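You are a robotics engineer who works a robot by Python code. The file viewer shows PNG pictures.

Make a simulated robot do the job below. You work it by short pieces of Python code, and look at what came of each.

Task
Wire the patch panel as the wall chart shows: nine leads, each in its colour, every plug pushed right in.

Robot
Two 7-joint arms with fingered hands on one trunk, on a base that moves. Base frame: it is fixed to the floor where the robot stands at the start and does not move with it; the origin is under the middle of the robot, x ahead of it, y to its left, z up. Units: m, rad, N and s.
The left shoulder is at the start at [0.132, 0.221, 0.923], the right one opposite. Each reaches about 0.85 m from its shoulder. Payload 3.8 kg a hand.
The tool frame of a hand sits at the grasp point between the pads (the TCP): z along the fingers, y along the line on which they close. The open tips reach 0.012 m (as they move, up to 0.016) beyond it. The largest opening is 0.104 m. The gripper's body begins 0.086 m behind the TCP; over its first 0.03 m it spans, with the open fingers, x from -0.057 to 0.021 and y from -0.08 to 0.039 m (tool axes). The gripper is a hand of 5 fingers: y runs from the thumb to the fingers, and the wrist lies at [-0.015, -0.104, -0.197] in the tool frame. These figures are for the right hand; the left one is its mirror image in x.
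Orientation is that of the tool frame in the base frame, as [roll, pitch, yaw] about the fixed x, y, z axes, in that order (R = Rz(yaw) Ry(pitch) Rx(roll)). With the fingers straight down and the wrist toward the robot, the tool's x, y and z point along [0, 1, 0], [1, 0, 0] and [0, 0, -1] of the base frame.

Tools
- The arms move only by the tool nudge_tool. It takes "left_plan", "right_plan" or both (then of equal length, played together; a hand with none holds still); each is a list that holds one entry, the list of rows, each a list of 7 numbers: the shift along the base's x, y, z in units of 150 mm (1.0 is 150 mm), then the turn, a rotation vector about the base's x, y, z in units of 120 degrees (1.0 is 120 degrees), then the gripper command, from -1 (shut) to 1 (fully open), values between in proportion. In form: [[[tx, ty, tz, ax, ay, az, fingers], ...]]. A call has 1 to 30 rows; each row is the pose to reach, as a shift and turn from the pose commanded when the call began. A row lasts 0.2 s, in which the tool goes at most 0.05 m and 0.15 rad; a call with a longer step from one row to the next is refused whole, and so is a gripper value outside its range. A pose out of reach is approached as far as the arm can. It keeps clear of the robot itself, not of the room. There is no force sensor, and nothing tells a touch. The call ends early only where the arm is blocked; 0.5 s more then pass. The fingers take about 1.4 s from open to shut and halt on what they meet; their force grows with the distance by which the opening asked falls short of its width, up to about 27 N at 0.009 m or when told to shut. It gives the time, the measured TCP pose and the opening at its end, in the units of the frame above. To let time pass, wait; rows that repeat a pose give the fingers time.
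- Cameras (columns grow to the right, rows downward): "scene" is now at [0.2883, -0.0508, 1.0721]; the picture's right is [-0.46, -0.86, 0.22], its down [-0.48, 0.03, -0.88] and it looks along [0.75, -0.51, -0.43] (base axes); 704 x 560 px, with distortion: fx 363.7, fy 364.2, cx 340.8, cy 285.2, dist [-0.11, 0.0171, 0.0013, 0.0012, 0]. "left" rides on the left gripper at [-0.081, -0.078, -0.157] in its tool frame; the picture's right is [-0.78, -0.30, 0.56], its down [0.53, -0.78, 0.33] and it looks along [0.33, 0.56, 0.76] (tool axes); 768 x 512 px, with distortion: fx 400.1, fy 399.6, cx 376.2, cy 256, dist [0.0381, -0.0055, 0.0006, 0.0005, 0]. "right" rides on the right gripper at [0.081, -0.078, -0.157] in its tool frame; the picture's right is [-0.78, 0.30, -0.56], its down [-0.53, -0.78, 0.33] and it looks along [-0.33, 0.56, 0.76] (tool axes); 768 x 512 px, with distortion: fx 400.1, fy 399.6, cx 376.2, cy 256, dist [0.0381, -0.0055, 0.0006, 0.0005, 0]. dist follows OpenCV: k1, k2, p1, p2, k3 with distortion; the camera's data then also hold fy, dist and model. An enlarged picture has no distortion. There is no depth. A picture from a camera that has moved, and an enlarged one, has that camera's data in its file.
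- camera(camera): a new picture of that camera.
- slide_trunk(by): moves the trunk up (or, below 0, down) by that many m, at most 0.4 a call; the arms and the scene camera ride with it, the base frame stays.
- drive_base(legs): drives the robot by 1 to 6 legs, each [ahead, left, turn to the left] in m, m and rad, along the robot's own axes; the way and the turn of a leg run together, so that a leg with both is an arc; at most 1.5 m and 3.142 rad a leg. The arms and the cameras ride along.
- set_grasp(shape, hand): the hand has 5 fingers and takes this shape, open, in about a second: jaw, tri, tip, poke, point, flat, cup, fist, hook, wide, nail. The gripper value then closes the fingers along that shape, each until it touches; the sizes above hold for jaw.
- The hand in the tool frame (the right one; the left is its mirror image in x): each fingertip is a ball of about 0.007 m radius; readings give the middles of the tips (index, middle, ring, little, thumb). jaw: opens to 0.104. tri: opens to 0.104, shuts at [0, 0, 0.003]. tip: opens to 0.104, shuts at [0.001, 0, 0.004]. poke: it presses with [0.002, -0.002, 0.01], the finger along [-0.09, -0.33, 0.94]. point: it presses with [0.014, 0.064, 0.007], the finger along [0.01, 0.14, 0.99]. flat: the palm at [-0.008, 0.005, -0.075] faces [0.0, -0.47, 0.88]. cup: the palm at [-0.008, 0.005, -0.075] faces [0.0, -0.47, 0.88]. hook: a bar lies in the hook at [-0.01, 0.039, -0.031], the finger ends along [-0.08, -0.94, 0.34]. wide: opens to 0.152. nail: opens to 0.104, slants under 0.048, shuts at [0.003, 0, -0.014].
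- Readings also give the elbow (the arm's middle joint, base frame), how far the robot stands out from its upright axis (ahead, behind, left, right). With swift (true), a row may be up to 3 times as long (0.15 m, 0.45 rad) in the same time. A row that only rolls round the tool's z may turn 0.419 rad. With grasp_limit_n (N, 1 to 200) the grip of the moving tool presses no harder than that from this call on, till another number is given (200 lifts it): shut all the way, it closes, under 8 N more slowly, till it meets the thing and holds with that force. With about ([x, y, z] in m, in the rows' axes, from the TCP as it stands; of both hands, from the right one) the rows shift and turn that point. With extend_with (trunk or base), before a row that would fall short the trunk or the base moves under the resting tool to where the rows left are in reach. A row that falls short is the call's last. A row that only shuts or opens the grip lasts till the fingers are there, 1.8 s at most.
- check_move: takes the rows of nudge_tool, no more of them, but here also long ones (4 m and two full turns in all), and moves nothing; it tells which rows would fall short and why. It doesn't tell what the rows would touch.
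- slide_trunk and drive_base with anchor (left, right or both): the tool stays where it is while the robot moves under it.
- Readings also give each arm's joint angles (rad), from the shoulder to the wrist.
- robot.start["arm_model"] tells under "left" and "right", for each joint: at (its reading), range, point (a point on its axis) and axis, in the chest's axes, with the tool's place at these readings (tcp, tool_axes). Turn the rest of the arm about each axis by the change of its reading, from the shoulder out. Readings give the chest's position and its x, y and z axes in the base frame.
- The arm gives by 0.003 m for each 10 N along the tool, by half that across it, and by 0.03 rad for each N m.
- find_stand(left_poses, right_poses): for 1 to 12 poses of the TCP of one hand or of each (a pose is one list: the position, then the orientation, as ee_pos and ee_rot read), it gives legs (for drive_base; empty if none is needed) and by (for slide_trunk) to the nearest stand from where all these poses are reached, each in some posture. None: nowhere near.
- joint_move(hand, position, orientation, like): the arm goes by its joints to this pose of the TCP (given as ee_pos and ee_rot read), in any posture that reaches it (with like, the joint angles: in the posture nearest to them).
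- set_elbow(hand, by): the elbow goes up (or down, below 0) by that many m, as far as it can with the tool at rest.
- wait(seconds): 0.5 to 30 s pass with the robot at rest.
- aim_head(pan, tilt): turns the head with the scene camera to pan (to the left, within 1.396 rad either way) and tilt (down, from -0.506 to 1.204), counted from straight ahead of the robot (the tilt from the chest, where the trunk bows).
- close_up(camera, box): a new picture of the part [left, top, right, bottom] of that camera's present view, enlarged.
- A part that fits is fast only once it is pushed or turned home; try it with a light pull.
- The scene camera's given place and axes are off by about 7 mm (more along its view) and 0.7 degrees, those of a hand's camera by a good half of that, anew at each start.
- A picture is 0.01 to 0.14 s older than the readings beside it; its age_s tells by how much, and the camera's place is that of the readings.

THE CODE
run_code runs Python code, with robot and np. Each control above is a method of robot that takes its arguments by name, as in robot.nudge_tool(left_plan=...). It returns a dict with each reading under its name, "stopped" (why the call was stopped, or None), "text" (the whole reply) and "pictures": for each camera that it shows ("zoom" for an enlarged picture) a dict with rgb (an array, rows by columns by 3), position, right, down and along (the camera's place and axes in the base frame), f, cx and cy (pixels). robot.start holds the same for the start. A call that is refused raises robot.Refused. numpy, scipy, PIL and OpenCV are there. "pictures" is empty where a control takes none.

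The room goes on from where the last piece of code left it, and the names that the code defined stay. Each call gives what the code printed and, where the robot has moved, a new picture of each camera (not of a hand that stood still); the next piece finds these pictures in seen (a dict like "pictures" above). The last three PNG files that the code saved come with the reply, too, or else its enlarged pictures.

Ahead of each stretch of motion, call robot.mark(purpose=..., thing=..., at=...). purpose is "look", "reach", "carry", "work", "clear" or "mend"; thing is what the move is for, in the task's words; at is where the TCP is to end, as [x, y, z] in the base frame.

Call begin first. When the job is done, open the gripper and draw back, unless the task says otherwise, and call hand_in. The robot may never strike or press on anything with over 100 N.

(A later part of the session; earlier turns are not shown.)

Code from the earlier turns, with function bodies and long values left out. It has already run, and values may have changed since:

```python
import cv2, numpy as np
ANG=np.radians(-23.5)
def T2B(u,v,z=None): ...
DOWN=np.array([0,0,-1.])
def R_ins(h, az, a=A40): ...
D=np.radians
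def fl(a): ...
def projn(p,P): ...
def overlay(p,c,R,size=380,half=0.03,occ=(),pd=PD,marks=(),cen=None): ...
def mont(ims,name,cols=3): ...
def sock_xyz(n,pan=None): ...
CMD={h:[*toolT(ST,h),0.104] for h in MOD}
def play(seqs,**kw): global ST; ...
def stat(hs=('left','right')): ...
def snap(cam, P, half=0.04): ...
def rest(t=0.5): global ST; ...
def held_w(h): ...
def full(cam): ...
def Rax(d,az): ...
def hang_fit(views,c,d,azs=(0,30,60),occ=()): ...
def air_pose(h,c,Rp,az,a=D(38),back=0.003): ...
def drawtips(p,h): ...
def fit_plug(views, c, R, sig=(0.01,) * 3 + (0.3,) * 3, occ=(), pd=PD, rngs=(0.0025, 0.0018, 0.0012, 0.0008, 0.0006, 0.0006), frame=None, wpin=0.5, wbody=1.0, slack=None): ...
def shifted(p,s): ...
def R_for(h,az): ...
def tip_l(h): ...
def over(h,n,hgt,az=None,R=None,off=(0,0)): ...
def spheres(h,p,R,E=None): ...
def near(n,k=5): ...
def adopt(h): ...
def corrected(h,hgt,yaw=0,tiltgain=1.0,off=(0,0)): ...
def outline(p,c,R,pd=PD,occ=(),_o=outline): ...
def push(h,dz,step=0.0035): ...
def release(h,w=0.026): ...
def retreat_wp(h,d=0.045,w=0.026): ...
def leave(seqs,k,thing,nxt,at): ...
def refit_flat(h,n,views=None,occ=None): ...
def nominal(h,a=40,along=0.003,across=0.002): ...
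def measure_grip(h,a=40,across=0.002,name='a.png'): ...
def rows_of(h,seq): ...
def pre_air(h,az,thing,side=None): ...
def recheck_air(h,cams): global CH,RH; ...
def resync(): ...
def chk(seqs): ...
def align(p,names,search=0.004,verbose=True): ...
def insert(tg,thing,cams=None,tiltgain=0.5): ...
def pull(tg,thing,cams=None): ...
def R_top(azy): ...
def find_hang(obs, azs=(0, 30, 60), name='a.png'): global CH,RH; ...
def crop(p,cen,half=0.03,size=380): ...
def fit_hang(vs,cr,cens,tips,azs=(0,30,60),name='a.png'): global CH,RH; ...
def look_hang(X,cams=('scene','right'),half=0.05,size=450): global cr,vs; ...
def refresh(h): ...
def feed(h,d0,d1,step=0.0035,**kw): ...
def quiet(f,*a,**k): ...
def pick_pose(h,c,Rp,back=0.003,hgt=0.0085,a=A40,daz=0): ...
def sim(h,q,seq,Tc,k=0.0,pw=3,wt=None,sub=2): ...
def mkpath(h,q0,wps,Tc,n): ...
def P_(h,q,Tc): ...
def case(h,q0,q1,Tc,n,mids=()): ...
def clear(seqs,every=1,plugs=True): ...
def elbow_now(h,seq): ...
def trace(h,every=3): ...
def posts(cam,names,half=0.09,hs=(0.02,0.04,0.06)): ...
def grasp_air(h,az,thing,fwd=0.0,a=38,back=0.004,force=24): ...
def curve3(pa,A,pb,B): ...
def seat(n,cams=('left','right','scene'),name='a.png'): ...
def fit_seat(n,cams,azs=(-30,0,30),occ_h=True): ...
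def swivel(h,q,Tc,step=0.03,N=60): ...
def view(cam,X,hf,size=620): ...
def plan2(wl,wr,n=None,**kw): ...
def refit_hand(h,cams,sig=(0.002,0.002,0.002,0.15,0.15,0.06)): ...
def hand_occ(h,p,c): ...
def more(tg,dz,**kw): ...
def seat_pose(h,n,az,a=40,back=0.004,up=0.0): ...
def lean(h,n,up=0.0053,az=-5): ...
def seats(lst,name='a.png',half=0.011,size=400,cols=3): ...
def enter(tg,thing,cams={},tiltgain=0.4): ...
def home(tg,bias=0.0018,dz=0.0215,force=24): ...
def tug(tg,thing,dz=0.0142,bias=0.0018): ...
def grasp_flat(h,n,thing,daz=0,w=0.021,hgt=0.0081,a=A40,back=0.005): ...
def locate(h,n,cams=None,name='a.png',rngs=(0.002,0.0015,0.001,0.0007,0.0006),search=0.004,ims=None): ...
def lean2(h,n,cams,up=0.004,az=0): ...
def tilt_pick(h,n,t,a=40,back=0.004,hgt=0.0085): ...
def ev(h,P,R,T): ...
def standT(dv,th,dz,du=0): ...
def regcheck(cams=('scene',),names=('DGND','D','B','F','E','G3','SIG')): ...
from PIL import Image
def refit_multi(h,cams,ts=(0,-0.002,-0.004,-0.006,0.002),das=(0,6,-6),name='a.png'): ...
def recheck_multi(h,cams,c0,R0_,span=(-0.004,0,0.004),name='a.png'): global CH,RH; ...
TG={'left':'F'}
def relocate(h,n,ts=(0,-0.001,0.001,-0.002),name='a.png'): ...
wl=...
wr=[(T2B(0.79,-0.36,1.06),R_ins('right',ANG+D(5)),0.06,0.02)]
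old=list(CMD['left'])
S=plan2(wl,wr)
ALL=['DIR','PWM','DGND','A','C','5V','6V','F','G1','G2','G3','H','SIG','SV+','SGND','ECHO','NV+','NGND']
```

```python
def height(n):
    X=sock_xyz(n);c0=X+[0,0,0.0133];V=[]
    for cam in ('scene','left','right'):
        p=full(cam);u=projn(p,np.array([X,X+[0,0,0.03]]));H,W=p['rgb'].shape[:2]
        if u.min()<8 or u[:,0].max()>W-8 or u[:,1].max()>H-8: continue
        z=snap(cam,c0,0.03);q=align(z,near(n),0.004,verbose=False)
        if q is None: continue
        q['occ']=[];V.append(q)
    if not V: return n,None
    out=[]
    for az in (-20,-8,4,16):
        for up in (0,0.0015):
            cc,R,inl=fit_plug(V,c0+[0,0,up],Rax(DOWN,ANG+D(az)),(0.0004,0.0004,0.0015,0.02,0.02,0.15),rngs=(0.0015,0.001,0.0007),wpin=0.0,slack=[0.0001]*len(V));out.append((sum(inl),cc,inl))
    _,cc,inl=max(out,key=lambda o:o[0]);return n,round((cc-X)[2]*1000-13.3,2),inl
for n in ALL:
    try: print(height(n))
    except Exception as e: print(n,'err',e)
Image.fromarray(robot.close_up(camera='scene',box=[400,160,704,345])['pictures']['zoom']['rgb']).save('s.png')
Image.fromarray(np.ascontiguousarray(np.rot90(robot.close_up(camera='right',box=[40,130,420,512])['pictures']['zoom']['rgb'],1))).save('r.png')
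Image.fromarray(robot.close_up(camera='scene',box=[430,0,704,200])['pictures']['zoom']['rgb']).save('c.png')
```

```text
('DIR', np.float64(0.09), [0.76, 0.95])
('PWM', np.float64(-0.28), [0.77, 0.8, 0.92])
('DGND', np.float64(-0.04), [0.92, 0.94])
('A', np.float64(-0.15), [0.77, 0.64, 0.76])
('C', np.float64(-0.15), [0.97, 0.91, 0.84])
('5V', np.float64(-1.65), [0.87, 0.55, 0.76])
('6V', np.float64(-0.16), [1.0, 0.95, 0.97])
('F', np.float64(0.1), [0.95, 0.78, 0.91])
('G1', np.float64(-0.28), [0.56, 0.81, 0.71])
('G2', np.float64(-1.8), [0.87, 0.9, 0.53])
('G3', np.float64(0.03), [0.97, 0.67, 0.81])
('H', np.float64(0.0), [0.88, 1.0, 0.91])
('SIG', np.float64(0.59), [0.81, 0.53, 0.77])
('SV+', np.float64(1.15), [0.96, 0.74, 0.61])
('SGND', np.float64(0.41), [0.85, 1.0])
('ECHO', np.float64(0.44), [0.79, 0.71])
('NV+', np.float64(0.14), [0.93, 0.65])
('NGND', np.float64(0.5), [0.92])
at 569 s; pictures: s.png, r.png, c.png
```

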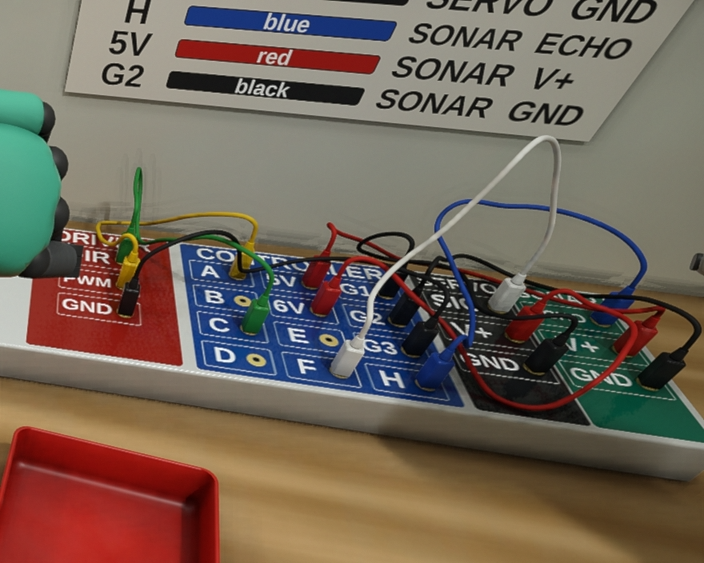

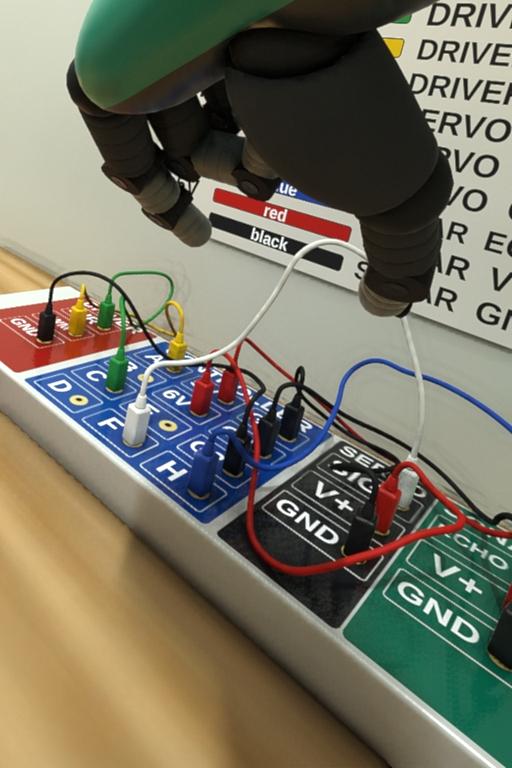

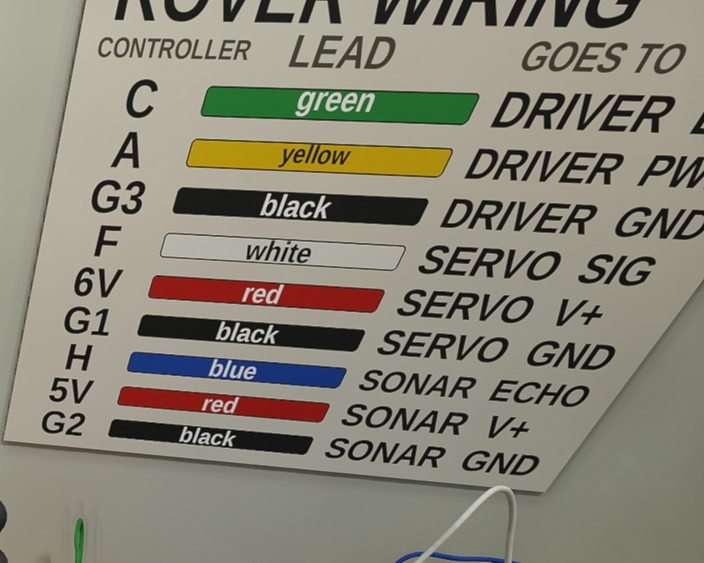

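```python
ims=[]
for n in ('SV+','SIG','SGND','NGND','G2','5V'):
    X=sock_xyz(n);c0=X+[0,0,0.0133];z=snap('scene',c0,0.03);q=align(z,near(n),0.004,verbose=False) or z;q['occ']=[];out=[]
    for az in (-20,-8,4,16):
        for up in (0,0.0012):
            cc,R,inl=fit_plug([q],c0+[0,0,up],Rax(DOWN,ANG+D(az)),(0.0001,0.0001,0.0015,0.01,0.01,0.15),rngs=(0.0012,0.0008,0.0006),wpin=0.0);out.append((sum(inl),cc,R,inl))
    _,cc,R,inl=max(out,key=lambda o:o[0]);print(n,round((cc-X)[2]*1000-13.3,2),inl)
    ims.append(overlay(q,cc,R,420,0.022,marks=[X],cen=c0))
mont(ims,'a.png',3)
seats([('scene','SV+'),('right','SV+'),('scene','G3'),('right','G3')],'b.png',half=0.013,size=400,cols=4)
```

```text
SV+ 0.52 [0.58]
SIG 1.0 [0.66]
SGND 0.71 [0.9]
NGND 0.39 [0.92]
G2 -1.82 [0.93]
5V -0.05 [0.97]
at 569 s; pictures: a.png, b.png
```

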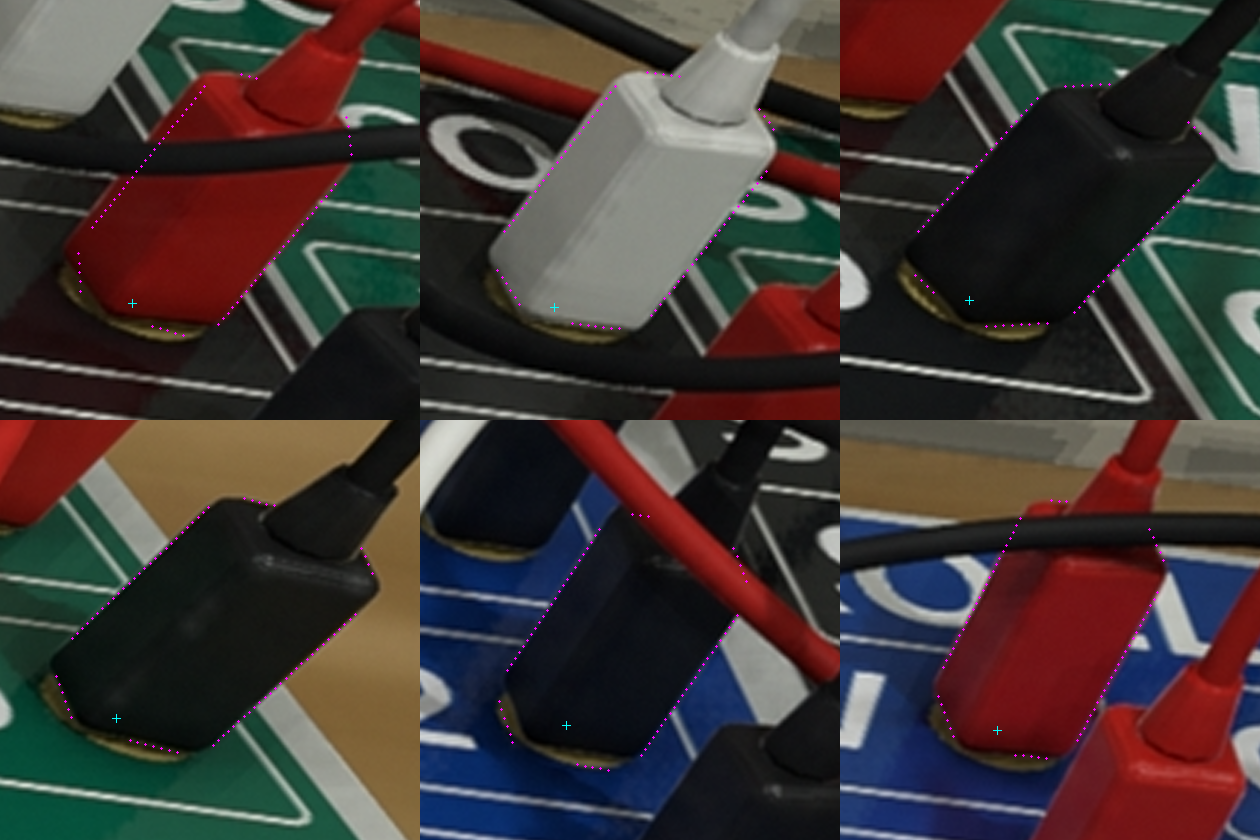

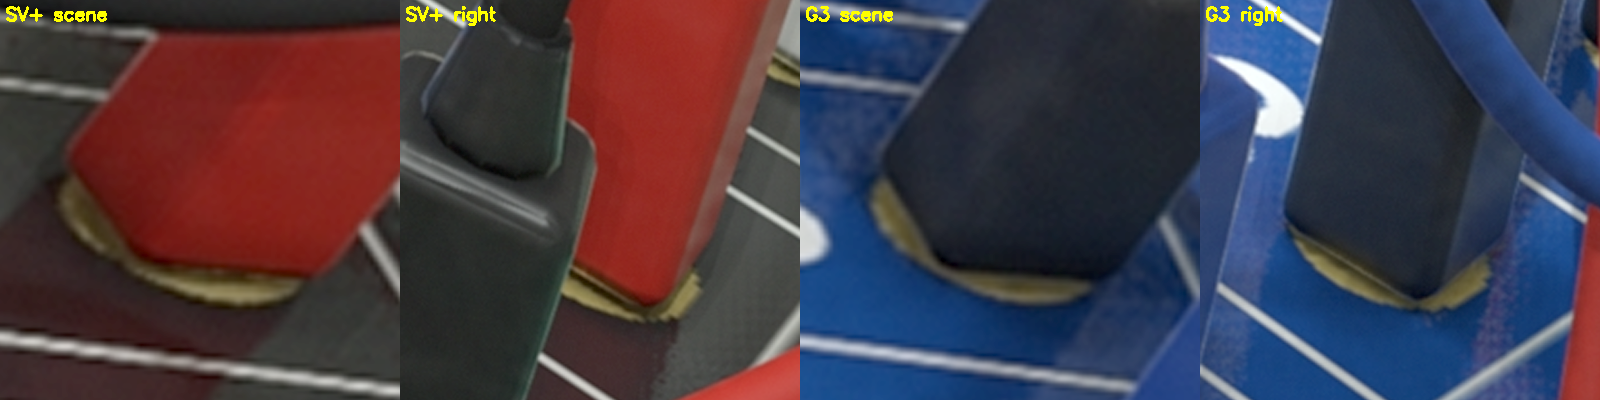

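Request:
hand_in()

```text
Handed in.
```

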